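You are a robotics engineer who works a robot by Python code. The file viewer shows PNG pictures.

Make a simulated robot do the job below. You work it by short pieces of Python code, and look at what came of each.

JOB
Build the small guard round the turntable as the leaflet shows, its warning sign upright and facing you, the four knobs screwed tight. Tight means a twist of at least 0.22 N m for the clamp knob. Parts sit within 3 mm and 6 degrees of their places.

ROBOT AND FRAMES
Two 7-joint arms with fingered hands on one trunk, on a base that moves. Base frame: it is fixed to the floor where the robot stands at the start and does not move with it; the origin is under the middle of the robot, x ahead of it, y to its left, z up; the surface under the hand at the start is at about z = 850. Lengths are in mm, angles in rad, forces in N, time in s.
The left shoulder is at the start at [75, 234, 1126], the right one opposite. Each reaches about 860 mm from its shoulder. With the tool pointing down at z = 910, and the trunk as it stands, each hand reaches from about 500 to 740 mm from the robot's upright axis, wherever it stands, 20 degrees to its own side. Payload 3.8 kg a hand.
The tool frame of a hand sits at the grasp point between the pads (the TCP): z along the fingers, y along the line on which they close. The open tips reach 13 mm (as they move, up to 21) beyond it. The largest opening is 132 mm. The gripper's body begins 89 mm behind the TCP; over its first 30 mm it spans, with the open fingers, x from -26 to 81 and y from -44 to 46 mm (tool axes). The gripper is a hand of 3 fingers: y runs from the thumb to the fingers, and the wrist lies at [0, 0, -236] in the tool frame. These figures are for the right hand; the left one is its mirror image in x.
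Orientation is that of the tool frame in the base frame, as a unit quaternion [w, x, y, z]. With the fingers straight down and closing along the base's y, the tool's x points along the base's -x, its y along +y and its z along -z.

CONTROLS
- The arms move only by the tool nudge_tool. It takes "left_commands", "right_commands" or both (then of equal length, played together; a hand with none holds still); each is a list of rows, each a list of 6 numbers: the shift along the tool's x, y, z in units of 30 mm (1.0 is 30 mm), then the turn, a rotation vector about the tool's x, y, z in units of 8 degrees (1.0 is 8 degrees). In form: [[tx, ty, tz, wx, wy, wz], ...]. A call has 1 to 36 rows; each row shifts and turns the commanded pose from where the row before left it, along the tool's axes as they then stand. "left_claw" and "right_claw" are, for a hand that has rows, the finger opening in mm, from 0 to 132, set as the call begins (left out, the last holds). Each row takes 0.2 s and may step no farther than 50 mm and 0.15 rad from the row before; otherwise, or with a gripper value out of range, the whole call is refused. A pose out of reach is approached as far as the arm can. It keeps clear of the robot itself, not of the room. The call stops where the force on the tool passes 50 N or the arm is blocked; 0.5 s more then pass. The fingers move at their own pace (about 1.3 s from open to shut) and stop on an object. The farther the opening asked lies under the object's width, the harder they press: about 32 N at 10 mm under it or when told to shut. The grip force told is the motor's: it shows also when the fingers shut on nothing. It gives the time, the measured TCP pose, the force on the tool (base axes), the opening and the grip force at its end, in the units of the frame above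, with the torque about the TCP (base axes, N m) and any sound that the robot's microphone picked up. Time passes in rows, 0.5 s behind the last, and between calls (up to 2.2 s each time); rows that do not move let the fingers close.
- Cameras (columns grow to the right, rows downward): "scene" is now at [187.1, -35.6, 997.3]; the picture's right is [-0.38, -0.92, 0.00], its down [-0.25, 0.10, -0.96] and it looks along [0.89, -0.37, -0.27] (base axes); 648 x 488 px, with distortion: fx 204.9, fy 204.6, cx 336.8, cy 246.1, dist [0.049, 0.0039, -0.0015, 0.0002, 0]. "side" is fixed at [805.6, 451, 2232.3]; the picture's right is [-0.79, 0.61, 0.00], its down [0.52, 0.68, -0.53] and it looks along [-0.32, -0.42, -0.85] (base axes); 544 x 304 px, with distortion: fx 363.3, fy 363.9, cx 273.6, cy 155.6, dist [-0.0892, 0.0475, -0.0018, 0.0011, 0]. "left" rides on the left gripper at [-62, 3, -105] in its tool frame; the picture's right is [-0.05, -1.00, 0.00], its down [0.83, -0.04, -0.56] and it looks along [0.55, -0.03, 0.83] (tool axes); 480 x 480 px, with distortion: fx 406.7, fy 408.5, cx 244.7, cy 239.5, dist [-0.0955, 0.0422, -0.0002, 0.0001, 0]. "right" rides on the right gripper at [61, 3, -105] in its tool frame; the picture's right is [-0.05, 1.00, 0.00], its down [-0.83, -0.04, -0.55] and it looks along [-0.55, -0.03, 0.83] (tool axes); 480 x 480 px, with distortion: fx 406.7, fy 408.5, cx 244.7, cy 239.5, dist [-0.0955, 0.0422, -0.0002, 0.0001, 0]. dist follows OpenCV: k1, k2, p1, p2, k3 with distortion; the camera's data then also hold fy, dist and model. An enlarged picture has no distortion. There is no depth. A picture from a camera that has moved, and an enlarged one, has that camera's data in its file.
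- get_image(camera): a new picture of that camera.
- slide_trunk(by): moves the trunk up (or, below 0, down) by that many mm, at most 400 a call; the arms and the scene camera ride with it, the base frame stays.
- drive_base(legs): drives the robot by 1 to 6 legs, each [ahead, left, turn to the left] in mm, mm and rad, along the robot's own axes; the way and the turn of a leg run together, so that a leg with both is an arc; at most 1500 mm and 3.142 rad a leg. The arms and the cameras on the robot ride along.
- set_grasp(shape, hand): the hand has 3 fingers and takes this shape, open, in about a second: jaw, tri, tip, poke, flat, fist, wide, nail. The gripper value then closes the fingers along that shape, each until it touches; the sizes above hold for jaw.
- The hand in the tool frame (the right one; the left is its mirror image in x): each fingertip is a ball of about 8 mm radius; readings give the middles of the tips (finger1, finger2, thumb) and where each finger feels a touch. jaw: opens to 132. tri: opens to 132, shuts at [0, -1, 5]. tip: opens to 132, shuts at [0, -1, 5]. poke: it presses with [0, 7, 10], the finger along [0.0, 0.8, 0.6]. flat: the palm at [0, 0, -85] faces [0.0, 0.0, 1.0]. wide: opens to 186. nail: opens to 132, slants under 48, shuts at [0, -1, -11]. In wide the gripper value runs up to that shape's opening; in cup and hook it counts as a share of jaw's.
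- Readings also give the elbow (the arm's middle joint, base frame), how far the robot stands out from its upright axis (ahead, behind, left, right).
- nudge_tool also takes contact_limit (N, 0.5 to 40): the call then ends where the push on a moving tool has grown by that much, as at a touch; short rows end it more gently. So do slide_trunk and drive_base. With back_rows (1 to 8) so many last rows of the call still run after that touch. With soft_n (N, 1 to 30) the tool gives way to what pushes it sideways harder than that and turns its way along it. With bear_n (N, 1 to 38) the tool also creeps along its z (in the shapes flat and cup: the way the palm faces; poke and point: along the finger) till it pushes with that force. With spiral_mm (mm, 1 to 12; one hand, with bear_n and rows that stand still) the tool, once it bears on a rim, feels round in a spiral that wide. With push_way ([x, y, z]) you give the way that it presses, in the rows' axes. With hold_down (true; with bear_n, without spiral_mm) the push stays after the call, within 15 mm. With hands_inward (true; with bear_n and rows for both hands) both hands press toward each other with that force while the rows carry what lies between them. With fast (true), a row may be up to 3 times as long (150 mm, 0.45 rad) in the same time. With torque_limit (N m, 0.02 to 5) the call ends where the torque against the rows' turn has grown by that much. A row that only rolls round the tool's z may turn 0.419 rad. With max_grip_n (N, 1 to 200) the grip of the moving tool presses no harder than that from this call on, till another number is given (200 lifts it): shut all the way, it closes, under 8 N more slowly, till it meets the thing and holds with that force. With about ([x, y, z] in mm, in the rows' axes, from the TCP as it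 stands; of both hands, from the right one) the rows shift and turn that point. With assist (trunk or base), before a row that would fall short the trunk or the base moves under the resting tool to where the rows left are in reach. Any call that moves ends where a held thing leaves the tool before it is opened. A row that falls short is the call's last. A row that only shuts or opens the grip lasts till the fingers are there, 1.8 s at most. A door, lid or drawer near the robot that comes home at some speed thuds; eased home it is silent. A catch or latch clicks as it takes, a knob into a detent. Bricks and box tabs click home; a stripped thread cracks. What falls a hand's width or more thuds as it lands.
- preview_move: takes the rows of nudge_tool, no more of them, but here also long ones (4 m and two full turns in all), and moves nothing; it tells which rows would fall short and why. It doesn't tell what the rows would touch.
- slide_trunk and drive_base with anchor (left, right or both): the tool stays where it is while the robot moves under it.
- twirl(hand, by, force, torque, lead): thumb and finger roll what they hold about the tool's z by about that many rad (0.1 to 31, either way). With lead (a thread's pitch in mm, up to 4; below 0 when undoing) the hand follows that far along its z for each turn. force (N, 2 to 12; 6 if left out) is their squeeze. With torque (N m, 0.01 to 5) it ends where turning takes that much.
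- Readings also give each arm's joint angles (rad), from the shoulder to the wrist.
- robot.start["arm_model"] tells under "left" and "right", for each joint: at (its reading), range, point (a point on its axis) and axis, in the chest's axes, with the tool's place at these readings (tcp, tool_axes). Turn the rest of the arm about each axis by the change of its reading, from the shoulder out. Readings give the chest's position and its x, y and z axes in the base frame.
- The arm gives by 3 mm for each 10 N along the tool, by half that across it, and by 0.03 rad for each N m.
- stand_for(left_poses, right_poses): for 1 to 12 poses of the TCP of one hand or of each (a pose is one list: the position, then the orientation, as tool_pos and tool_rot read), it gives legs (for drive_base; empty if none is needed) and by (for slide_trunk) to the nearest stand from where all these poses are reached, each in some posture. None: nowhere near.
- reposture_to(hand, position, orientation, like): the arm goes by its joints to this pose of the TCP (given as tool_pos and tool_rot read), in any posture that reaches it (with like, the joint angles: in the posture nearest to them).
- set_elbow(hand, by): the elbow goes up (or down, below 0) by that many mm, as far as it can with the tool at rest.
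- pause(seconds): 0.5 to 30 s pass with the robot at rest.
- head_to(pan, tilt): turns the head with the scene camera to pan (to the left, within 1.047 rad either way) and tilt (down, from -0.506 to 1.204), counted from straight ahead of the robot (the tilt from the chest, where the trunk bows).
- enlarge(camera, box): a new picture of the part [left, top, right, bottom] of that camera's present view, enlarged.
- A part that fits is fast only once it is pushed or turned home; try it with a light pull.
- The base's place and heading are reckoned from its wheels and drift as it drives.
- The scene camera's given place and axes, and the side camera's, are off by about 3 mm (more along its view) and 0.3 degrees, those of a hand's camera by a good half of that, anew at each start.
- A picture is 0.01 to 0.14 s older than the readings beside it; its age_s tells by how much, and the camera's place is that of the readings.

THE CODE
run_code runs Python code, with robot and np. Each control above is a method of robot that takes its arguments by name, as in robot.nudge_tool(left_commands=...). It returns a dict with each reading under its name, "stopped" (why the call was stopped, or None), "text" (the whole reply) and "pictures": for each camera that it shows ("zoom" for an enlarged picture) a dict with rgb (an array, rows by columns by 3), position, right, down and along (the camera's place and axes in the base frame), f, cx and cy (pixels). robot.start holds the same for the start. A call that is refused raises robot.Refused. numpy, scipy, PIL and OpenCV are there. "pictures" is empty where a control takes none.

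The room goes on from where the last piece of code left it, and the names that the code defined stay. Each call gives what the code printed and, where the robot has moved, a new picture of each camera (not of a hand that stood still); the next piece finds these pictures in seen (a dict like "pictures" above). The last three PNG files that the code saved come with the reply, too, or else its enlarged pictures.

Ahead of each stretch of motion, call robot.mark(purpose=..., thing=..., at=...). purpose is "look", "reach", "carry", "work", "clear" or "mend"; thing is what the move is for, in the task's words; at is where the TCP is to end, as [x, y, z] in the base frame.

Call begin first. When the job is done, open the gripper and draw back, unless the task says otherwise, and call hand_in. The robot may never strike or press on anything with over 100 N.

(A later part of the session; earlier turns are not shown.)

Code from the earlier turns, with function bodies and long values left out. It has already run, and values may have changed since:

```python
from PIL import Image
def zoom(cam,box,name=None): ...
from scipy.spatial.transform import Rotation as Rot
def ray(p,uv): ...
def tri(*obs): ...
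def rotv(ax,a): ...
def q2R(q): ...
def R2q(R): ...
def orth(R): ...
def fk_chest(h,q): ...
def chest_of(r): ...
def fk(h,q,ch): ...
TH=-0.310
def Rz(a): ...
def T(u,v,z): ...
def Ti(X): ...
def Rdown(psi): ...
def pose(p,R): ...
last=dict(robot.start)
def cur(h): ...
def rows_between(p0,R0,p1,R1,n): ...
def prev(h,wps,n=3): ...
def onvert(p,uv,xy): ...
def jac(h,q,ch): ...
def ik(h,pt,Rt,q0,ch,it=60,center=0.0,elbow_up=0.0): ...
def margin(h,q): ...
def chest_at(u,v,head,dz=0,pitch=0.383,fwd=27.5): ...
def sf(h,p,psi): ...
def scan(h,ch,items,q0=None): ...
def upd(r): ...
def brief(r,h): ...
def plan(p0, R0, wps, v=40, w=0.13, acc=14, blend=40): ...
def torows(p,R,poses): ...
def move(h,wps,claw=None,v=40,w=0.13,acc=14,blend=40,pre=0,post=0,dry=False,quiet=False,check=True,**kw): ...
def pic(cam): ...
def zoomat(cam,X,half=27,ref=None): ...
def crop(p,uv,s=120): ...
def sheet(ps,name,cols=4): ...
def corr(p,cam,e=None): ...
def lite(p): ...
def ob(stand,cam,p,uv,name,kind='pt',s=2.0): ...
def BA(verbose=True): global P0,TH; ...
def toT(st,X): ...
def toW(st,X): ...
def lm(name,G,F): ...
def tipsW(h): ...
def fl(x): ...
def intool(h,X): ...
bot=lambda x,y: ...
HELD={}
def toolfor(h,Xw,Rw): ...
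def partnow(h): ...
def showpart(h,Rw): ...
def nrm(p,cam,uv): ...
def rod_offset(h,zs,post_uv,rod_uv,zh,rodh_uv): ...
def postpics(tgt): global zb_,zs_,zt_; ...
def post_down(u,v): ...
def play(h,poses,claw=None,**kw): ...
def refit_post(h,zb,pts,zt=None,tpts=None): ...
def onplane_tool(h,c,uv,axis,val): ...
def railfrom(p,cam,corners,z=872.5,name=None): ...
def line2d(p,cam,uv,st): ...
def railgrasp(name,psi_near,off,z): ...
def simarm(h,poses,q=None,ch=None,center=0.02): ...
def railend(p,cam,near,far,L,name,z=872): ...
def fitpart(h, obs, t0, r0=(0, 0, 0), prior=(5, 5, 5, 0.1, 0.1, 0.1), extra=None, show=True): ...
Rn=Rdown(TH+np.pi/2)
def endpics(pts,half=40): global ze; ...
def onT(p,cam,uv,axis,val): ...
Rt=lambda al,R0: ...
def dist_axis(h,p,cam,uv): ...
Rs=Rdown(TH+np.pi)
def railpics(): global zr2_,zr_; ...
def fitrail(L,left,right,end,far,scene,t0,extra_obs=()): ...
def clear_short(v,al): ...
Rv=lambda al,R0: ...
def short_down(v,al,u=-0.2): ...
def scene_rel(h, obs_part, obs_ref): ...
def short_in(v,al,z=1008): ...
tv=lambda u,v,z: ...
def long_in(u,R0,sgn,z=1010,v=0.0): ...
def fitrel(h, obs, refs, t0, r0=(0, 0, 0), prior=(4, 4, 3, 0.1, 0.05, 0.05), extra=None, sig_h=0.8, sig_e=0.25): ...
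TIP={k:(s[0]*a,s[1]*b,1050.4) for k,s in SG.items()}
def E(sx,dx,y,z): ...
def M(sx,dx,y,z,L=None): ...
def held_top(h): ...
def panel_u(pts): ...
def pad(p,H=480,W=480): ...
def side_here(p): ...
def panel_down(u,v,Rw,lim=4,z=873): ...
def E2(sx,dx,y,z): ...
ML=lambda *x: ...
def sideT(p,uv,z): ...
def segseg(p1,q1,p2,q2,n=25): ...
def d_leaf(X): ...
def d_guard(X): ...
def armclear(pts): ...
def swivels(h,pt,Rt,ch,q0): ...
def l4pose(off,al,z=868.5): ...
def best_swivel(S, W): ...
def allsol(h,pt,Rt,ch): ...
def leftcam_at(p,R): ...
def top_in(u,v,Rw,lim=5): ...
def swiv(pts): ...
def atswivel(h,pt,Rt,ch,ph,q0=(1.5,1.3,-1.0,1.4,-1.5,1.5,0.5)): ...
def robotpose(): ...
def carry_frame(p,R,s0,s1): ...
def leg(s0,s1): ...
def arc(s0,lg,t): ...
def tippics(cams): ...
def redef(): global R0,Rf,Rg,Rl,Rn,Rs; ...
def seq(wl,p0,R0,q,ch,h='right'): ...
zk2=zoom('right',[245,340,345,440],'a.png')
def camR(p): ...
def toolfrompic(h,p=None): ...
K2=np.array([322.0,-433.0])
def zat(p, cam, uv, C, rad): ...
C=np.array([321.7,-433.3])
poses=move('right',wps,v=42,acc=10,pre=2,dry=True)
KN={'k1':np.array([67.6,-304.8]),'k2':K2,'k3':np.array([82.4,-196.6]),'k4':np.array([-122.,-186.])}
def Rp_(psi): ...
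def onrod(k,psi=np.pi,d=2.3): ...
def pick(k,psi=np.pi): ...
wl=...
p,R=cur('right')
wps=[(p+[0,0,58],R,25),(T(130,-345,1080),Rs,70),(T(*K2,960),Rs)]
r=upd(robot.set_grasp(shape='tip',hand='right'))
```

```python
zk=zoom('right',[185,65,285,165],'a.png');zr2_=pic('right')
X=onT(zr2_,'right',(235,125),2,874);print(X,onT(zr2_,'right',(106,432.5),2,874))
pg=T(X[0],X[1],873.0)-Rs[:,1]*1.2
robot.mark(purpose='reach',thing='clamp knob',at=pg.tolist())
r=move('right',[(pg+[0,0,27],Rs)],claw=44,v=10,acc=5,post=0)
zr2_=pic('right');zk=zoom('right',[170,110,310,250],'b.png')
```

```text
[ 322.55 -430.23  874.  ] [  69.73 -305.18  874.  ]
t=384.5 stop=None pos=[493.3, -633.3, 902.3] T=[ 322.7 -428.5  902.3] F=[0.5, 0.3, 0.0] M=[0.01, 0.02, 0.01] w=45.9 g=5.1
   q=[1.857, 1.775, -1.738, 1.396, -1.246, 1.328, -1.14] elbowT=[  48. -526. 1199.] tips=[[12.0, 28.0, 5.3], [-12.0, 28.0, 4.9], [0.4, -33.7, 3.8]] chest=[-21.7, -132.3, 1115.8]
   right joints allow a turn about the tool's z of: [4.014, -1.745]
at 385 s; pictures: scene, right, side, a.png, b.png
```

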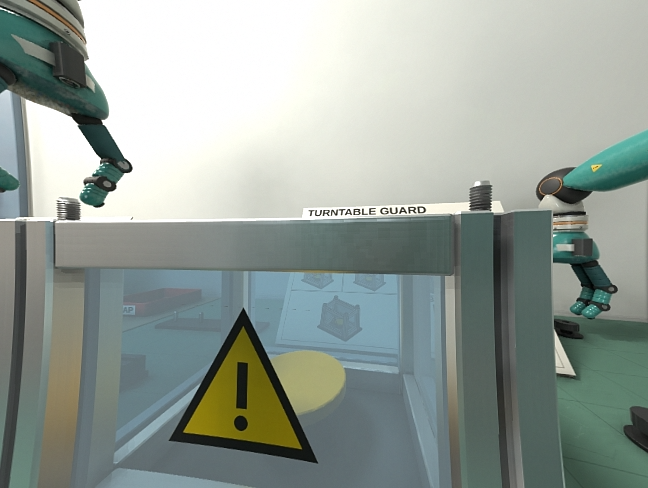

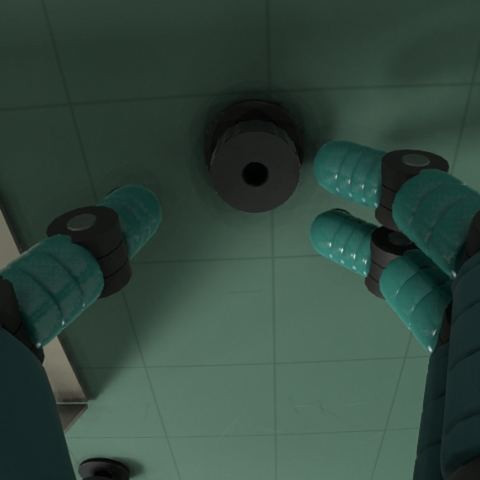

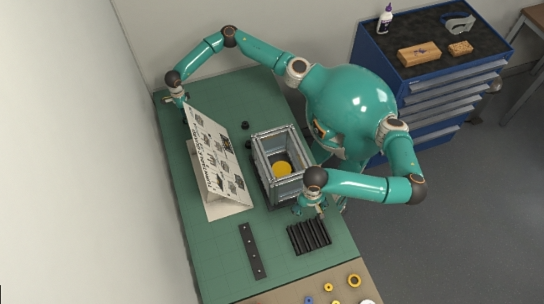

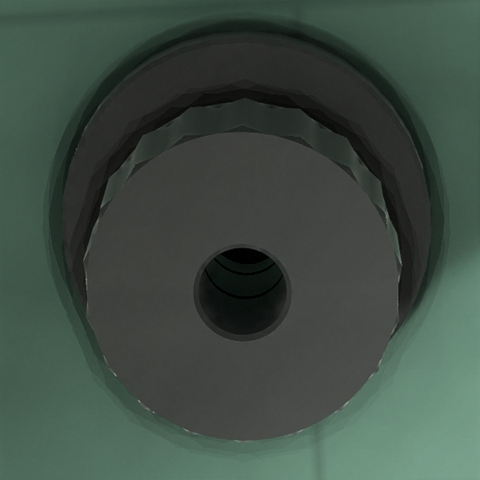

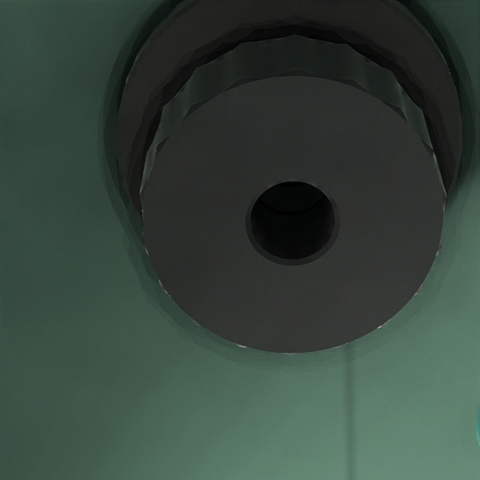

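```python
X=onT(zk,'right',(293,223),2,874);print(X,Ti(toolfrompic('right')[0]))
pg=T(X[0],X[1],873.0)-Rs[:,1]*1.0
robot.mark(purpose='reach',thing='clamp knob',at=pg.tolist())
r=move('right',[(pg+[0,0,16],Rs),(pg,Rs)],v=5,acc=3,contact_limit=4)
if not r['stopped']:
    r=upd(robot.nudge_tool(right_commands=[[0.]*6]*3,right_claw=0,max_grip_n=15));brief(r,'right')
zr2_=pic('right');zk=zoom('right',[160,130,330,300],'b.png')
```

```text
[ 323.07 -429.53  874.  ] [ 322.15 -424.91  901.08]
t=386.3 stop=None pos=[492.8, -633.7, 872.8] T=[ 322.3 -429.   872.8] F=[-0.1, -0.8, -0.4] M=[-0.01, 0.0, -0.01] w=43.4 g=0.1
   q=[1.798, 1.754, -1.754, 1.396, -1.234, 1.25, -1.141] elbowT=[  53. -523. 1192.] tips=[[11.9, 30.8, 4.9], [-12.8, 28.7, 5.2], [0.1, -30.6, 3.9]] chest=[-21.6, -132.4, 1115.7]
   right joints allow a turn about the tool's z of: [4.189, -1.745]
t=387.9 stop=None pos=[492.6, -633.8, 873.0] T=[ 322.2 -429.2  873. ] F=[0.4, 0.5, -0.5] M=[0.0, 0.03, 0.0] w=24.8 g=15.2
   q=[1.798, 1.754, -1.754, 1.398, -1.234, 1.25, -1.141] elbowT=[  51. -521. 1193.] tips=[[12.0, 18.1, 4.8], [-12.2, 17.7, 5.6], [-0.5, -20.6, 2.8]] chest=[-21.7, -132.3, 1115.7]
   right_touch: [[9.1, 12.7, 5.3], [-7.9, 14.2, 4.8], [-0.4, -16.0, 2.7]]
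   right joints allow a turn about the tool's z of: [4.189, -1.745]
at 388 s; pictures: scene, right, side, b.png
```

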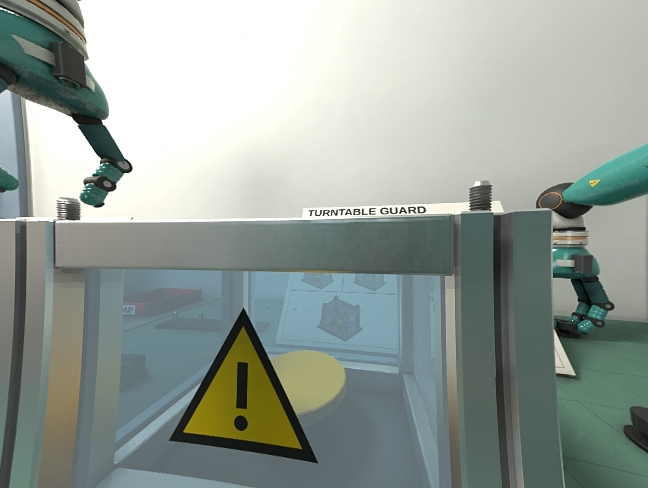

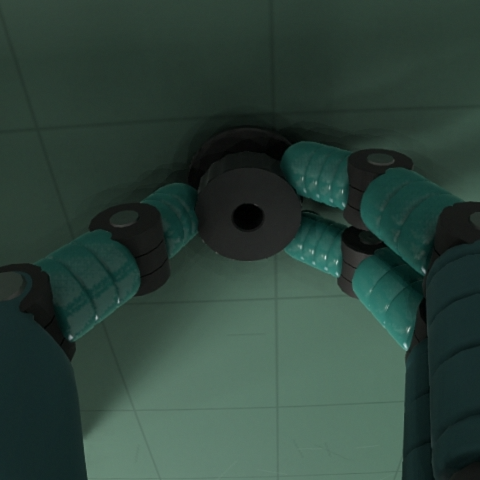

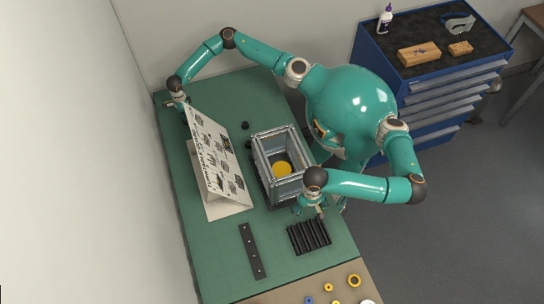

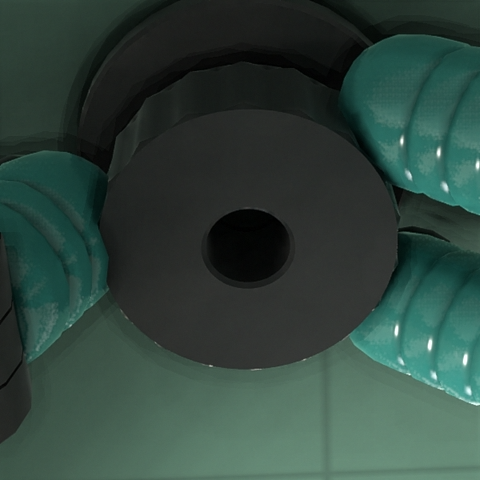

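```python
def holdknob(h,z,uv):
    p,R=cur(h);X=onT(z,h,uv,2,874);Xb=T(X[0],X[1],850);HELD[h]=(R.T@(Xb-p),R.T@upright(R));print('held',HELD[h][0],Rot.from_matrix(HELD[h][1]).as_rotvec()*1000)
def upright(R):
    x=R[:,0].copy();x[2]=0;x/=np.linalg.norm(x);z=np.array([0,0,-1.]);return np.c_[x,np.cross(z,x),z]
holdknob('right',zk,(248,248))
p,R=cur('right')
pf,Rf_=toolfor('right',T(*TIP['B'][:2],1059),Rs)
robot.mark(purpose='carry',thing='clamp knob',at=(pf-[0,0,11]).tolist())
wps=[(p+[0,0,70],R,35),(T(125,-345,1100),Rs,70),(T(75,60,1112),Rf_,60),(pf+[0,0,22],Rf_,14),(pf,Rf_)]
poses=move('right',wps,v=38,acc=8,dry=True)
for (pp,RR),(q,e,pts) in zip(poses,simarm('right',poses)): print(Ti(pp).round(0),round(e,1),armclear(pts),q.round(2))
```

```text
held [ 0.27 -1.3  23.  ] [-1.97  0.32 -0.  ]
26 rows every row is in reach
[ 322. -429.  881.] 0.0 {'leaf': 63, 'guard': 153, 'wall': 101} [ 1.8   1.76 -1.74  1.4  -1.24  1.27 -1.14]
[ 322. -429.  896.] 0.0 {'leaf': 65, 'guard': 153, 'wall': 101} [ 1.82  1.77 -1.71  1.4  -1.25  1.32 -1.14]
[ 321. -429.  919.] 0.0 {'leaf': 70, 'guard': 153, 'wall': 101} [ 1.85  1.79 -1.68  1.4  -1.26  1.38 -1.14]
[ 313. -425.  945.] 0.0 {'leaf': 78, 'guard': 154, 'wall': 101} [ 1.9   1.82 -1.65  1.44 -1.27  1.45 -1.11]
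[ 290. -415.  969.] 0.0 {'leaf': 88, 'guard': 154, 'wall': 90} [ 1.94  1.88 -1.6   1.55 -1.29  1.52 -1.03]
[ 262. -404.  991.] 0.0 {'leaf': 104, 'guard': 154, 'wall': 79} [ 1.98  1.94 -1.56  1.67 -1.29  1.58 -0.95]
[ 235. -392. 1012.] 0.0 {'leaf': 126, 'guard': 154, 'wall': 71} [ 2.01  1.99 -1.51  1.78 -1.28  1.65 -0.86]
[ 208. -380. 1034.] 0.0 {'leaf': 153, 'guard': 154, 'wall': 65} [ 2.05  2.02 -1.45  1.87 -1.25  1.71 -0.78]
[ 181. -369. 1056.] 0.0 {'leaf': 183, 'guard': 154, 'wall': 61} [ 2.08  2.05 -1.39  1.95 -1.2   1.78 -0.7 ]
[ 156. -355. 1075.] 0.0 {'leaf': 211, 'guard': 155, 'wall': 61} [ 2.11  2.05 -1.32  2.01 -1.14  1.84 -0.6 ]
[ 137. -334. 1090.] 0.0 {'leaf': 233, 'guard': 155, 'wall': 66} [ 2.14  2.02 -1.27  2.06 -1.09  1.88 -0.5 ]
[ 123. -307. 1099.] 0.0 {'leaf': 248, 'guard': 155, 'wall': 78} [ 2.15  1.95 -1.23  2.09 -1.05  1.89 -0.38]
[ 116. -274. 1102.] 0.0 {'leaf': 255, 'guard': 155, 'wall': 97} [ 2.17  1.86 -1.2   2.1  -1.02  1.87 -0.26]
[ 112. -237. 1103.] 0.0 {'leaf': 255, 'guard': 155, 'wall': 123} [ 2.18  1.75 -1.2   2.1  -1.01  1.85 -0.16]
[ 107. -201. 1104.] 0.0 {'leaf': 247, 'guard': 155, 'wall': 152} [ 2.2   1.63 -1.2   2.08 -1.01  1.84 -0.06]
[ 103. -165. 1105.] 0.0 {'leaf': 235, 'guard': 155, 'wall': 184} [ 2.22  1.51 -1.21  2.05 -1.02  1.82  0.02]
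[  98. -128. 1106.] 0.0 {'leaf': 223, 'guard': 156, 'wall': 218} [ 2.24  1.4  -1.23  2.   -1.03  1.8   0.08]
[  94.  -92. 1108.] 0.0 {'leaf': 209, 'guard': 156, 'wall': 253} [ 2.27  1.29 -1.25  1.94 -1.04  1.78  0.13]
[  89.  -55. 1109.] 0.0 {'leaf': 204, 'guard': 156, 'wall': 289} [ 2.29  1.17 -1.27  1.86 -1.06  1.77  0.17]
[  85.  -19. 1110.] 0.0 {'leaf': 205, 'guard': 154, 'wall': 300} [ 2.31  1.06 -1.29  1.77 -1.07  1.75  0.19]
[  80.   18. 1111.] 0.0 {'leaf': 210, 'guard': 150, 'wall': 303} [ 2.33  0.95 -1.31  1.67 -1.09  1.74  0.19]
[  76.   54. 1111.] 0.0 {'leaf': 217, 'guard': 145, 'wall': 310} [ 2.36  0.84 -1.34  1.55 -1.1   1.74  0.18]
[  75.   84. 1108.] 0.0 {'leaf': 222, 'guard': 140, 'wall': 318} [ 2.37  0.75 -1.36  1.44 -1.11  1.73  0.16]
[  75.  105. 1102.] 0.0 {'leaf': 226, 'guard': 136, 'wall': 324} [ 2.37  0.68 -1.37  1.37 -1.12  1.72  0.14]
[  75.  109. 1090.] 0.0 {'leaf': 222, 'guard': 134, 'wall': 322} [ 2.36  0.68 -1.39  1.38 -1.13  1.69  0.15]
[  75.  109. 1082.] 0.0 {'leaf': 219, 'guard': 134, 'wall': 320} [ 2.35  0.68 -1.4   1.4  -1.14  1.68  0.15]
at 388 s; pictures: scene, side
```

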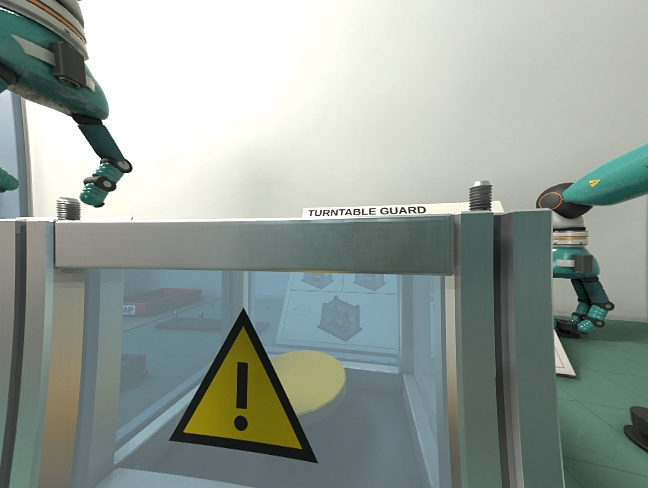

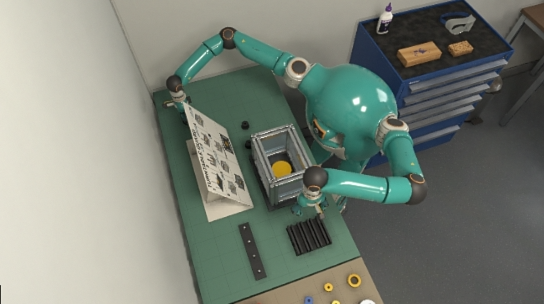

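```python
wps=[(p+[0,0,70],R,35),(T(130,-385,1100),Rs,80),(T(75,60,1112),Rf_,60),(pf+[0,0,22],Rf_,14),(pf,Rf_)]
r=move('right',wps,v=38,acc=8)
showpart('right',Rs)
zl=zoomat('left',T(75,110,1058),half=70);Image.fromarray(zl['rgb']).save('a.png')
zr2_=pic('right');zk=zoom('right',[130,90,370,330],'b.png')
```

```text
t=393.5 stop=None pos=[426.0, -44.7, 1079.6] T=[  75.4  109.9 1079.6] F=[-0.2, -0.1, -0.1] M=[-0.05, -0.04, 0.01] w=25.0 g=14.7
   q=[2.346, 0.675, -1.41, 1.391, -1.133, 1.667, 0.145] elbowT=[  90. -186. 1274.] tips=[[12.0, 18.1, 4.8], [-12.2, 17.7, 5.6], [-0.5, -20.6, 2.8]] chest=[-22.0, -132.3, 1116.7]
   right_touch: [[8.8, 13.5, 5.1], [-8.7, 13.0, 4.5], [-2.0, -14.6, 2.4]]
   right joints allow a turn about the tool's z of: [3.316, -3.142]
part T [  75.65  111.16 1056.6 ] rot err mrad (table axes) [-2.3  1.7  1.5]
at 394 s; pictures: scene, right, side, a.png, b.png
```

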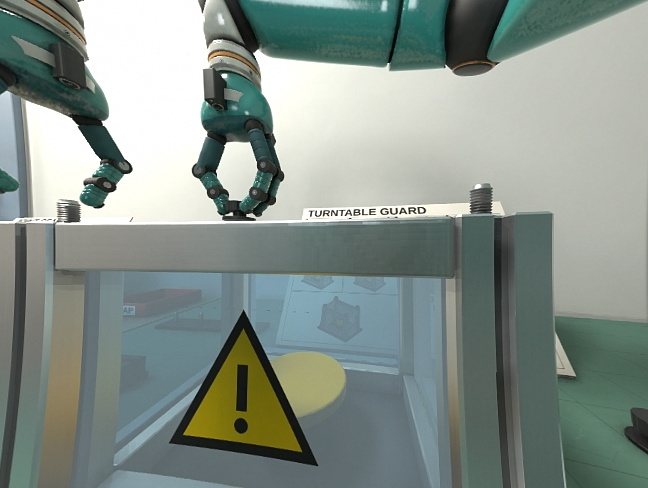

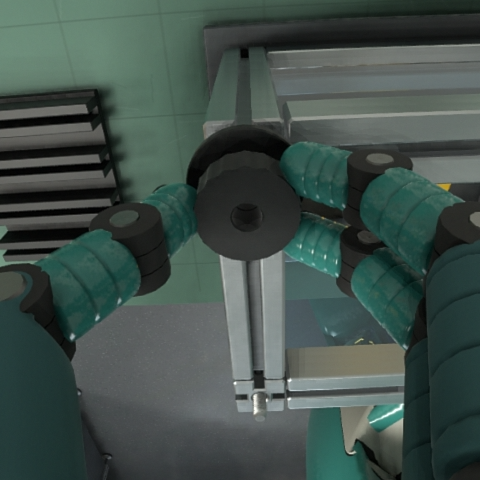

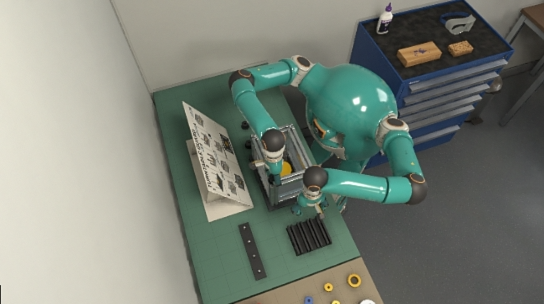

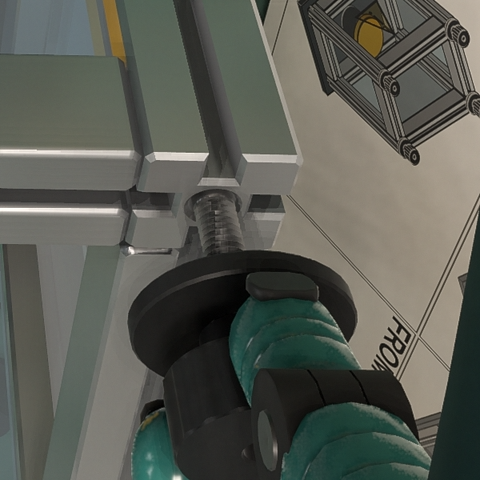

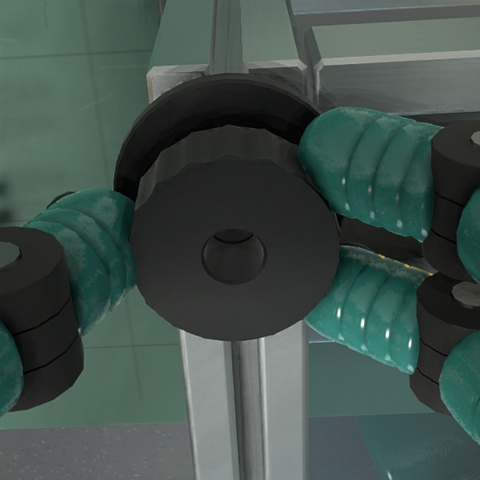

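```python
p1,R1=toolfrompic('right');print(Ti(p1))
X,_=partnow('right');zt=X[2]+24
print('hole',onT(zk,'right',(234.5,257),2,zt).round(2),'head',[onT(zk,'right',uv,2,zt).round(1) for uv in [(131,255),(338,250),(236,342),(233,157)]])
print('post edge',[onT(zk,'right',uv,2,1036.5).round(1) for uv in [(147,65),(306,61)]],'rail',[onT(zk,'right',uv,2,1034.5).round(1) for uv in [(181,345),(305,345),(193,478),(305,478)]])
print('tip A',onT(zr2_,'right',(260,417),2,1050.5).round(1))
print('left: flange',[onT(zl,'left',uv,2,X[2]+2).round(1) for uv in [(128,325),(357,318),(238,250)]],'rod',onT(zl,'left',(221,250),1,111.).round(1),'post',[onT(zl,'left',uv,2,1036.5).round(1) for uv in [(142,153),(303,155)]])
print('scene',Ti(cur('right')[0]))
zs2=zoomat('scene',X+[0,0,12],half=14);Image.fromarray(zs2['rgb']).save('a.png')
```

```text
[  73.66  112.7  1078.43]
hole [  74.56  110.94 1080.6 ] head [array([  75.6,  126.1, 1080.6]), array([  75. ,   95.8, 1080.6]), array([  59. ,  111.4, 1080.6]), array([  90.3,  110.4, 1080.6])]
post edge [array([  89.9,  126.2, 1036.5]), array([  89.2,   97.2, 1036.5])] rail [array([  24.3,  125.5, 1034.5]), array([  23. ,   97. , 1034.5]), array([ -19.1,  125.9, 1034.5]), array([ -20.4,   96.8, 1034.5])]
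tip A [ -71.9  110.5 1050.5]
left: flange [array([  55. ,  108.4, 1058.6]), array([  95.5,  112.2, 1058.6]), array([  70.5,  132.1, 1058.6])] rod [  74.2  111.  1045.2] post [array([  58.4,  127.5, 1036.5]), array([  88.3,  128. , 1036.5])]
scene [  75.43  109.87 1079.6 ]
at 394 s; pictures: a.png
```

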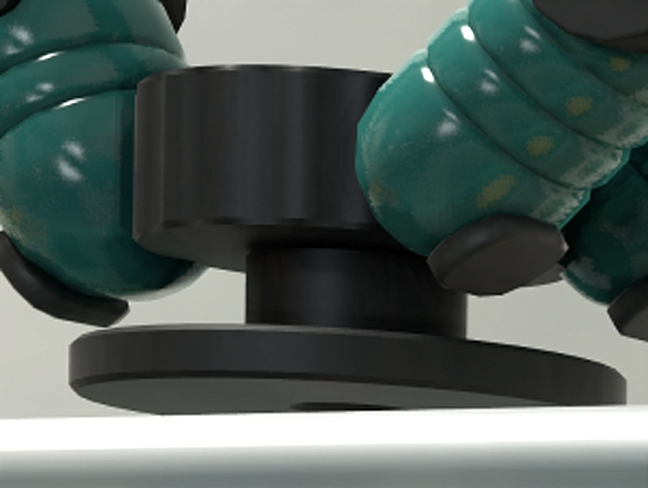

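```python
p,R=cur('right');d=tv(-0.5,0.6,0)
Rw=toolfor('right',X,Rs)[1]
r=move('right',[(p+d+[0,0,-2],Rw,0.3),(p+d+[0,0,-16],Rw)],v=2,acc=1,contact_limit=3)
showpart('right',Rs)
zl=zoomat('left',T(75,110,1058),half=70);Image.fromarray(zl['rgb']).save('a.png')
zk=zoom('right',[130,90,370,330],'b.png')
```

```text
t=395.8 stop=None pos=[426.4, -44.1, 1064.1] T=[  75.6  110.6 1064.1] F=[1.9, -2.0, 0.5] M=[-0.01, 0.0, 0.03] w=25.0 g=15.0
   q=[2.323, 0.677, -1.417, 1.421, -1.15, 1.639, 0.161] elbowT=[  93. -186. 1267.] tips=[[12.0, 18.1, 4.8], [-12.2, 17.7, 5.6], [-0.5, -20.6, 2.8]] chest=[-21.8, -132.6, 1116.7]
   right_touch: [[8.2, 13.6, 4.5], [-8.2, 11.9, 4.7], [-1.0, -15.8, 3.1]]
   right joints allow a turn about the tool's z of: [3.316, -3.142]
part T [  75.85  111.86 1041.1 ] rot err mrad (table axes) [-2.3  1.7 -0.5]
at 396 s; pictures: scene, right, side, a.png, b.png
```

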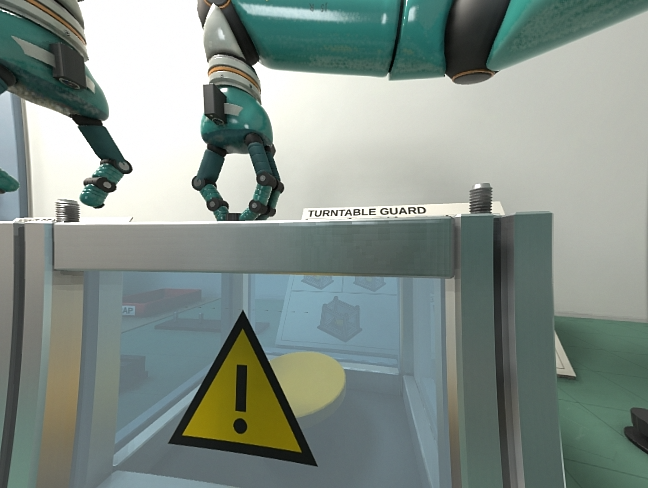

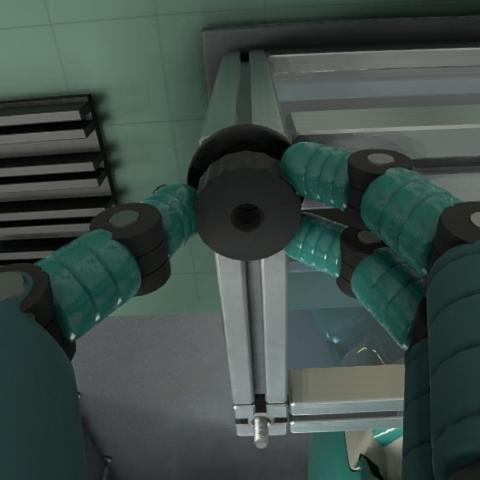

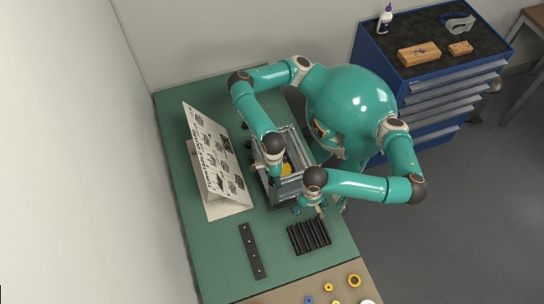

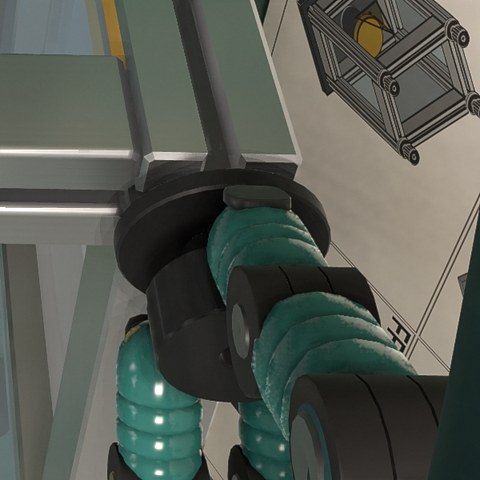

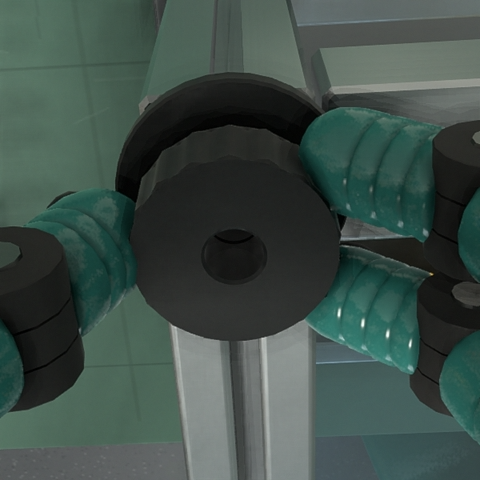

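```python
p,R=cur('right');d=tv(0.4,-0.3,0)
r=move('right',[(p+d+[0,0,-1],R,0.3),(p+d+[0,0,-7],R)],v=1.2,acc=1,contact_limit=3)
showpart('right',Rs)
zl=zoomat('left',T(75,110,1048),half=50);Image.fromarray(zl['rgb']).save('a.png')
print(r['text'][:300])
```

```text
t=397.2 stop=stopped in row 4 (right hand): the force on the tool changed by as much as was asked; the commanded pose now lies on the row's line, as far along as the tool got pos=[426.5, -44.1, 1064.0] T=[  75.7  110.6 1064. ] F=[0.6, 0.2, 1.0] M=[-0.01, 0.01, 0.0] w=24.6 g=14.8
   q=[2.321, 0.677, -1.417, 1.421, -1.152, 1.639, 0.159] elbowT=[  93. -186. 1267.] tips=[[12.0, 18.1, 4.8], [-12.2, 17.7, 5.6], [-0.5, -20.6, 2.8]] chest=[-22.0, -132.4, 1116.7]
   right_touch: [[9.0, 13.3, 4.7], [-7.9, 12.5, 5.1], [-0.6, -15.3, 2.4]]
   right joints allow a turn about the tool's z of: [3.316, -3.142]
   stopped in row 4 (right hand): the force on the tool changed by as much as was asked; the commanded pose now lies on the row's line, as far along as the tool got
part T [  75.94  111.89 1041.  ] rot err mrad (table axes) [-2.3  1.7 -0.5]
clock: 397.2
left_tool_pos: [412.0, 133.6, 1083.6]
left_tool_rot: [-0.002, -0.578, 0.816, 0.001]
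left_ft_force: [0.5, 0.3, -0.3]
left_ft_torque: [0.02, -0.01, -0.05]
left_gripper_width: 44.4
left_grip_force: 0.0
left_shape: jaw
left_fingertips: [[-12.0, 30.2, 5.4], [11.9, 29.2, 4.8], [-0.9, -31.5, 4
at 397 s; pictures: scene, side, a.png
```

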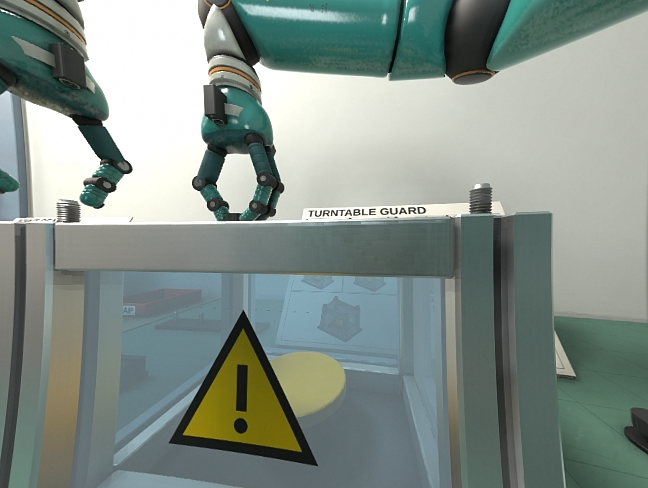

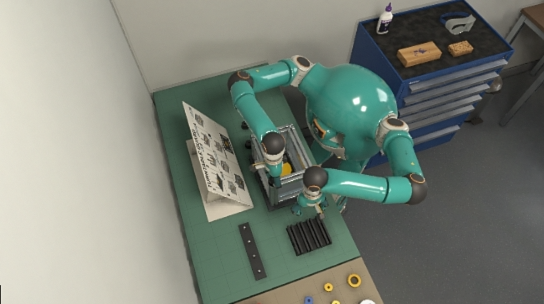

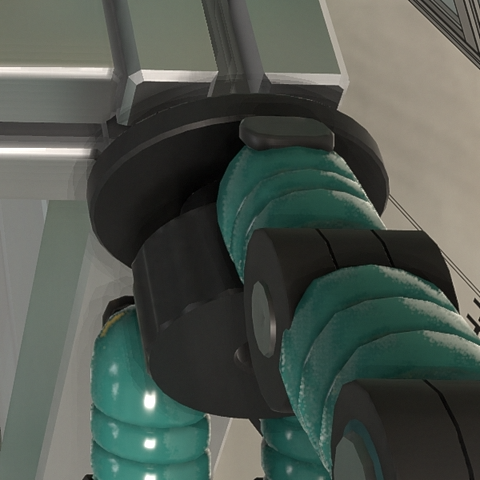

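```python
zl0=zl
robot.mark(purpose='work',thing='clamp knob',at=(cur('right')[0]-[0,0,4.5]).tolist())
r=upd(robot.twirl(hand='right',by=6.3,force=6,torque=0.32,lead=1.25));brief(r,'right')
print({k:v for k,v in r.items() if not k.startswith('left') and k not in('text','pictures','chest axes')})
zl=zoomat('left',T(75,110,1048),half=50);Image.fromarray(zl['rgb']).save('a.png')
```

```text
t=433.9 stop=None pos=[425.3, -44.8, 1061.6] T=[  74.8  109.6 1061.6] F=[0.0, -0.1, 0.6] M=[-0.01, -0.01, 0.0] w=33.9 g=0.1
   q=[2.243, 0.66, -1.293, 1.429, -1.244, 1.719, 0.222] elbowT=[ 102. -180. 1244.] tips=[[12.0, 26.4, 4.2], [-12.1, 24.8, 5.0], [0.0, -25.9, 4.0]] chest=[-22.0, -132.4, 1116.7]
   fingers rolled: 6.301
   strokes: 6
{'stopped': None, 'clock': 433.9, 'right_tool_pos': [425.3, -44.8, 1061.6], 'right_tool_rot': [0.002, 0.985, -0.17, 0.005], 'right_ft_force': [0.0, -0.1, 0.6], 'right_mean force': [0.2, 0.59, -0.02], 'right_ft_torque': [-0.01, -0.01, 0.0], 'right_gripper_width': 33.9, 'right_grip_force': 0.1, 'right_shape': 'tip', 'right_fingertips': [[12.0, 26.4, 4.2], [-12.1, 24.8, 5.0], [0.0, -25.9, 4.0]], 'right_joint angles': [2.243, 0.66, -1.293, 1.429, -1.244, 1.719, 0.222], 'right_elbow': [361.4, -328.4, 1244.2], 'trunk travel left (down, up)': [-414.0, 67.0], 'robot x, y, heading': [-51.3, -139.0, 0.163], 'stands out': [564.0, 280.0, 487.0, 319.0], 'chest position': [-22.0, -132.4, 1116.7], 'head pan, tilt': [-0.3, 0.0], 'fingers rolled': 6.301, 'strokes': 6}
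at 434 s; pictures: scene, right, side, a.png
```

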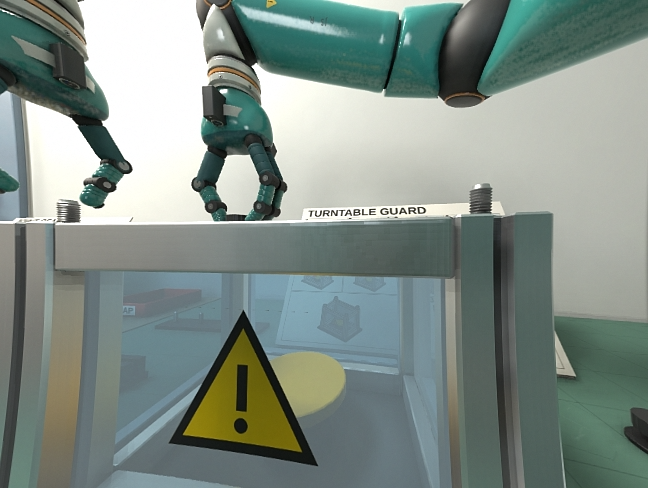

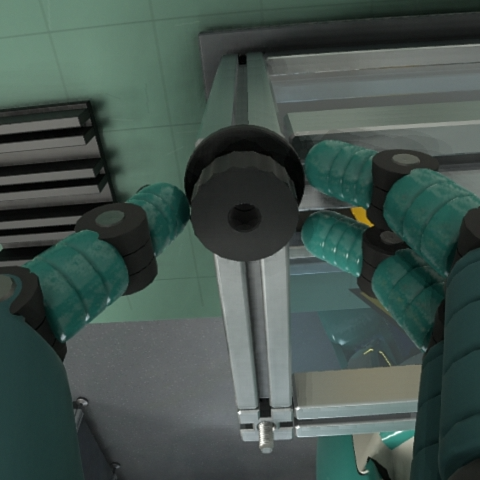

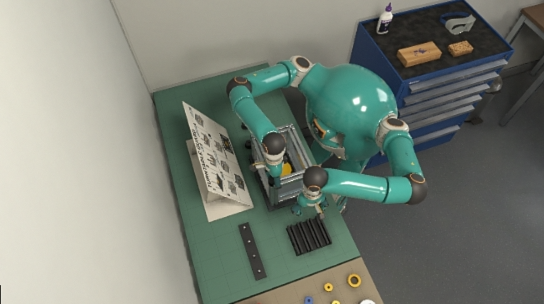

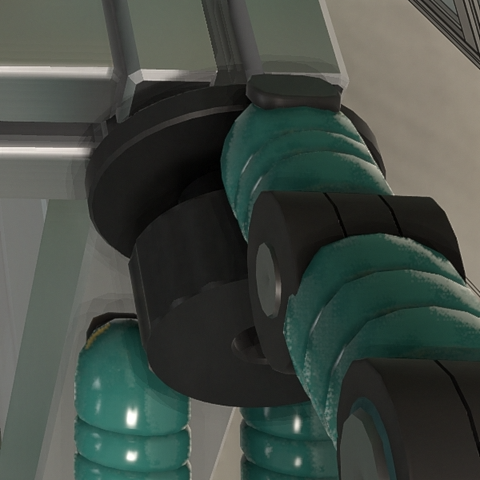

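```python
def rollrows(a,mx=0.40,ease=True):
    n=int(np.ceil(abs(a)/mx))
    w=np.ones(n+ (1 if ease and n>2 else 0))
    if len(w)>n: w[0]=w[-1]=0.5
    return [[0,0,0,0,0,float(a*x/w.sum()/np.radians(8))] for x in w]
def q7(h): return last[h+'_joint angles'][6]
rows=[[0,-1.0/30,0,0,0,0]]+rollrows(-(q7('right')+2.6))
print(robot.preview_move(right_commands=rows)['text'].split('\n')[0])
r=upd(robot.nudge_tool(right_commands=rows,right_claw=38));brief(r,'right')
zk=zoom('right',[160,130,330,300],'b.png');print(Ti(toolfrompic('right')[0]))
```

```text
every row is in reach
t=436.3 stop=None pos=[426.0, -42.7, 1061.0] T=[  74.8  111.8 1061. ] F=[0.4, 0.3, 0.4] M=[0.01, 0.01, 0.02] w=37.4 g=0.1
   q=[2.164, 0.635, -1.171, 1.428, -1.328, 1.792, -2.583] elbowT=[ 110. -179. 1222.] tips=[[12.1, 27.1, 4.6], [-12.2, 26.8, 5.1], [0.1, -27.6, 3.2]] chest=[-22.5, -132.7, 1116.7]
   right joints allow a turn about the tool's z of: [6.283, -0.349]
[  74.4   110.37 1060.77]
at 436 s; pictures: scene, right, side, b.png
```

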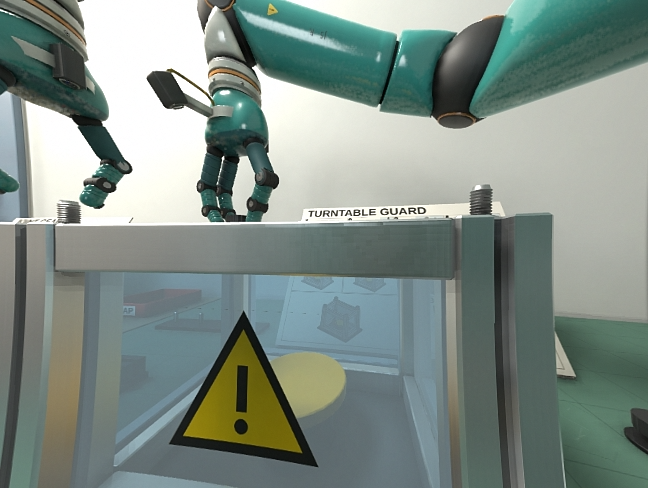

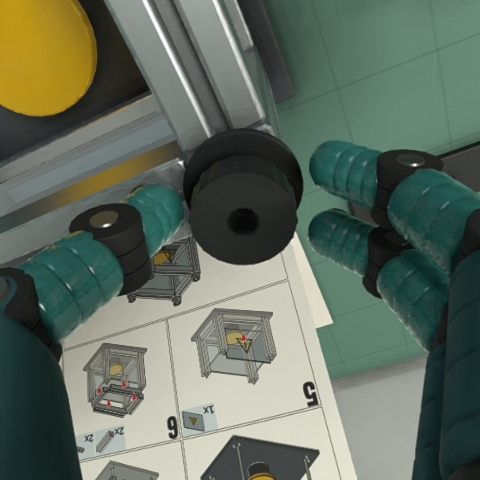

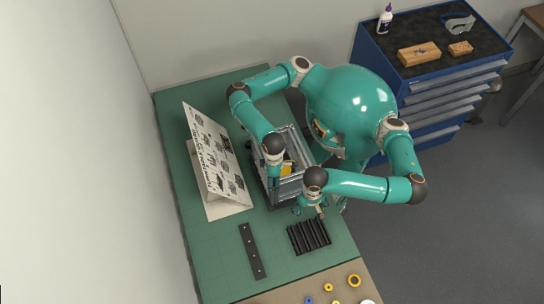

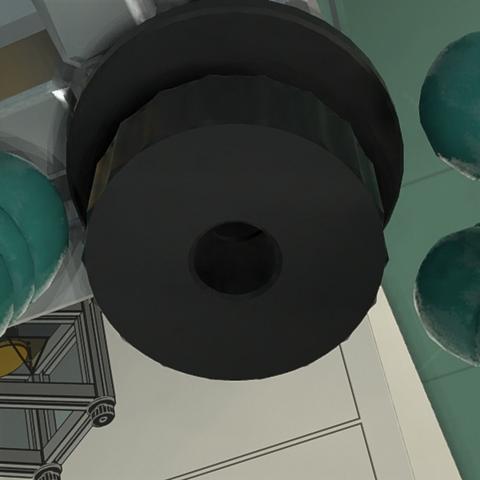

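```python
def stroke(h,a,grip=10,lim=0.18,mx=0.38,down=0.6,pre=2):
    rows=[[0.]*6]*pre+([[0,0,down/30,0,0,0]] if down else [])+rollrows(a,mx)
    t=robot.preview_move(**{h+'_commands':rows})['text'].split('\n')[0];assert t.startswith('every row'),t
    q0=q7(h);r=upd(robot.nudge_tool(**{h+'_commands':rows,h+'_claw':0},max_grip_n=grip,torque_limit=lim));brief(r,h);print('turned',round(q7(h)-q0,2));return r
r=stroke('right',5.2)
zl=zoomat('left',T(75,110,1048),half=50);Image.fromarray(zl['rgb']).save('a.png')
```

```text
t=441.2 stop=None pos=[426.1, -42.9, 1059.0] T=[  75.   111.6 1059. ] F=[-2.8, -2.4, -0.4] M=[0.04, 0.06, 0.05] w=26.0 g=10.6
   q=[2.55, 0.667, -1.787, 1.421, -0.892, 1.428, 2.433] elbowT=[  61. -186. 1322.] tips=[[12.3, 18.0, 5.1], [-11.3, 19.4, 5.0], [-0.4, -22.7, 4.3]] chest=[-21.7, -132.6, 1116.5]
   right_touch: [[8.3, 13.8, 5.7], [-9.8, 13.3, 5.1], [1.4, -15.5, 4.0]]
   right joints allow a turn about the tool's z of: [1.047, -5.585]
turned 5.02
at 441 s; pictures: scene, right, side, a.png
```

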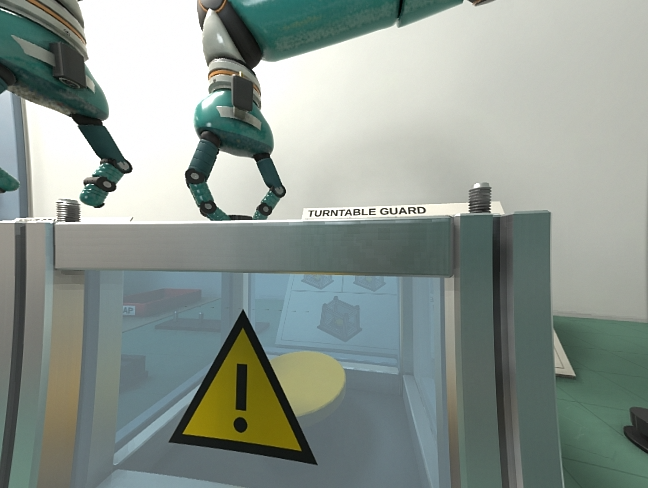

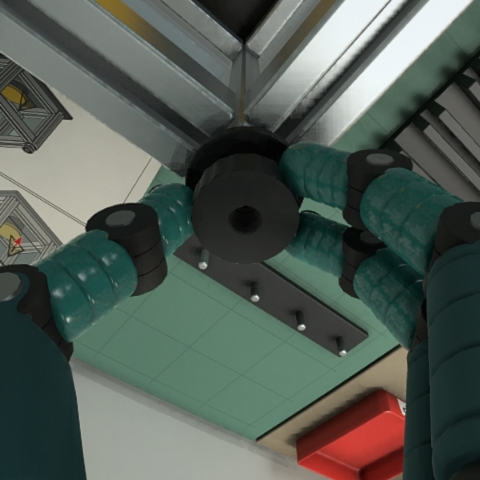

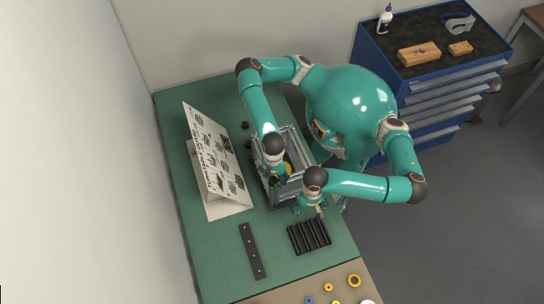

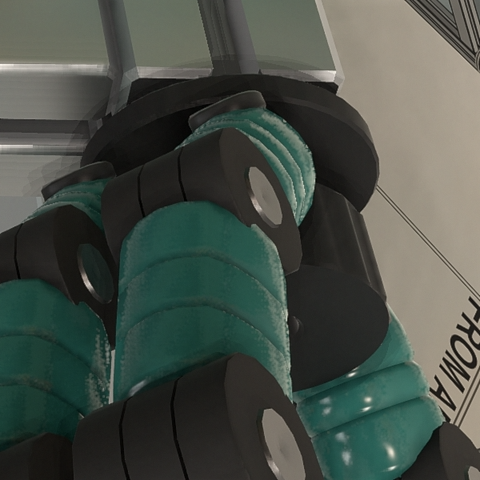

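```python
def windback(h,to=-2.6,shift=(0,0,0),w=38,mx=0.41):
    p,R=cur(h);s_=R.T@np.array(shift,float)/30
    rows=[[0.]*6,[float(s_[0]),float(s_[1]),float(s_[2]),0,0,0]]+rollrows((to-q7(h))*1.03,mx)
    t=robot.preview_move(**{h+'_commands':rows})['text'].split('\n')[0];assert t.startswith('every row'),t
    r=upd(robot.nudge_tool(**{h+'_commands':rows,h+'_claw':w}));brief(r,h);return r
r=windback('right',shift=tv(-0.2,-0.8,0))
r=stroke('right',5.2,down=0)
zl=zoomat('left',T(75,110,1048),half=50);Image.fromarray(zl['rgb']).save('a.png')
```

```text
t=445.7 stop=None pos=[425.5, -43.1, 1061.1] T=[  74.5  111.2 1061.1] F=[0.8, 0.1, 0.5] M=[0.02, -0.04, -0.01] w=38.1 g=0.1
   q=[2.173, 0.639, -1.175, 1.433, -1.325, 1.794, -2.564] elbowT=[ 112. -178. 1224.] tips=[[11.6, 26.6, 4.9], [-12.3, 25.3, 4.5], [0.1, -27.9, 4.0]] chest=[-21.5, -132.3, 1116.1]
   right joints allow a turn about the tool's z of: [6.109, -0.349]
t=449.9 stop=None pos=[425.3, -44.9, 1059.8] T=[  74.8  109.5 1059.8] F=[2.8, -0.4, -0.4] M=[0.02, -0.01, 0.01] w=25.1 g=9.6
   q=[2.553, 0.674, -1.78, 1.429, -0.899, 1.431, 2.454] elbowT=[  61. -187. 1322.] tips=[[11.9, 19.1, 4.8], [-12.6, 19.4, 3.8], [-0.1, -21.8, 3.6]] chest=[-20.9, -131.5, 1114.4]
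   right_touch: [[9.3, 14.2, 5.3], [-7.9, 15.2, 4.1], [-0.5, -14.6, 4.0]]
   right joints allow a turn about the tool's z of: [1.047, -5.585]
turned 5.02
at 450 s; pictures: scene, side, a.png
```

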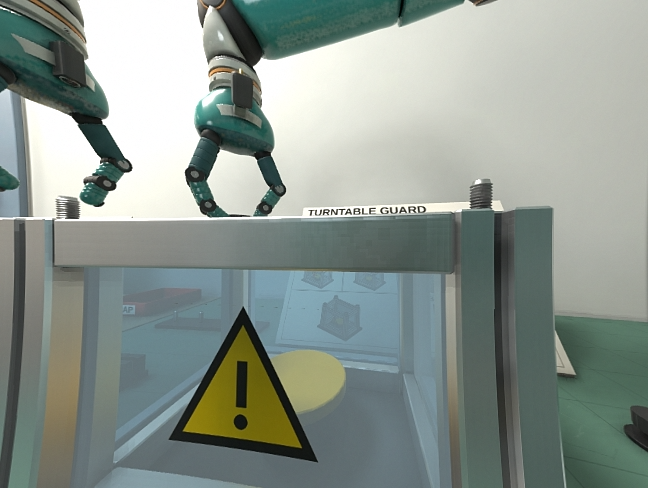

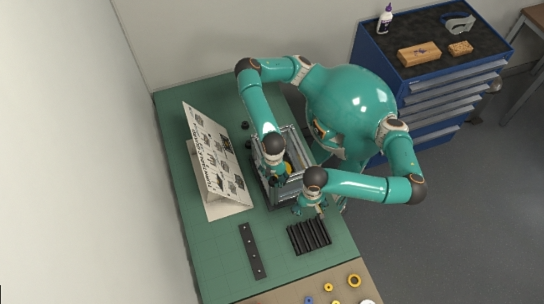

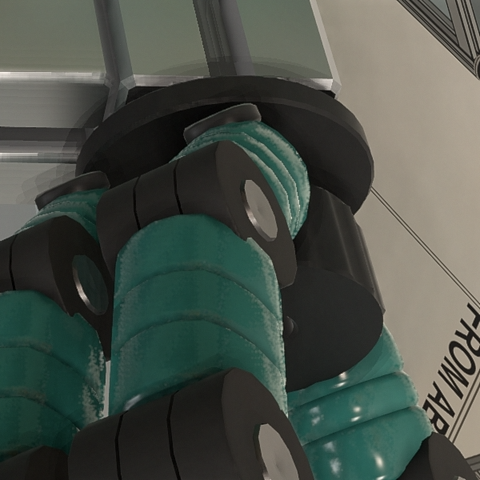

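```python
r=windback('right',shift=tv(0.2,0.3,-0.5))
r=stroke('right',5.2,down=0,mx=0.33)
zl=zoomat('left',T(75,110,1048),half=50);Image.fromarray(zl['rgb']).save('a.png')
```

```text
t=454.3 stop=None pos=[426.6, -44.6, 1061.4] T=[  76.   110.2 1061.4] F=[0.0, -0.2, -0.5] M=[-0.05, 0.0, 0.01] w=37.4 g=0.0
   q=[2.147, 0.63, -1.152, 1.428, -1.342, 1.805, -2.571] elbowT=[ 111. -178. 1221.] tips=[[12.5, 27.3, 5.2], [-11.7, 26.7, 5.3], [-0.2, -28.0, 4.4]] chest=[-21.8, -131.7, 1118.7]
   right joints allow a turn about the tool's z of: [6.109, -0.349]
t=459.8 stop=None pos=[427.2, -45.2, 1058.7] T=[  76.7  109.8 1058.7] F=[0.4, -0.3, 0.3] M=[0.0, 0.02, 0.02] w=24.2 g=10.0
   q=[2.52, 0.672, -1.759, 1.431, -0.925, 1.431, 2.459] elbowT=[  65. -188. 1322.] tips=[[11.8, 18.9, 5.1], [-12.2, 18.5, 5.6], [-0.2, -22.1, 4.1]] chest=[-22.0, -132.7, 1118.4]
   right_touch: [[8.7, 13.0, 4.4], [-8.7, 11.6, 5.2], [-0.1, -14.7, 4.3]]
   right joints allow a turn about the tool's z of: [1.047, -5.585]
turned 5.03
at 460 s; pictures: scene, side, a.png
```

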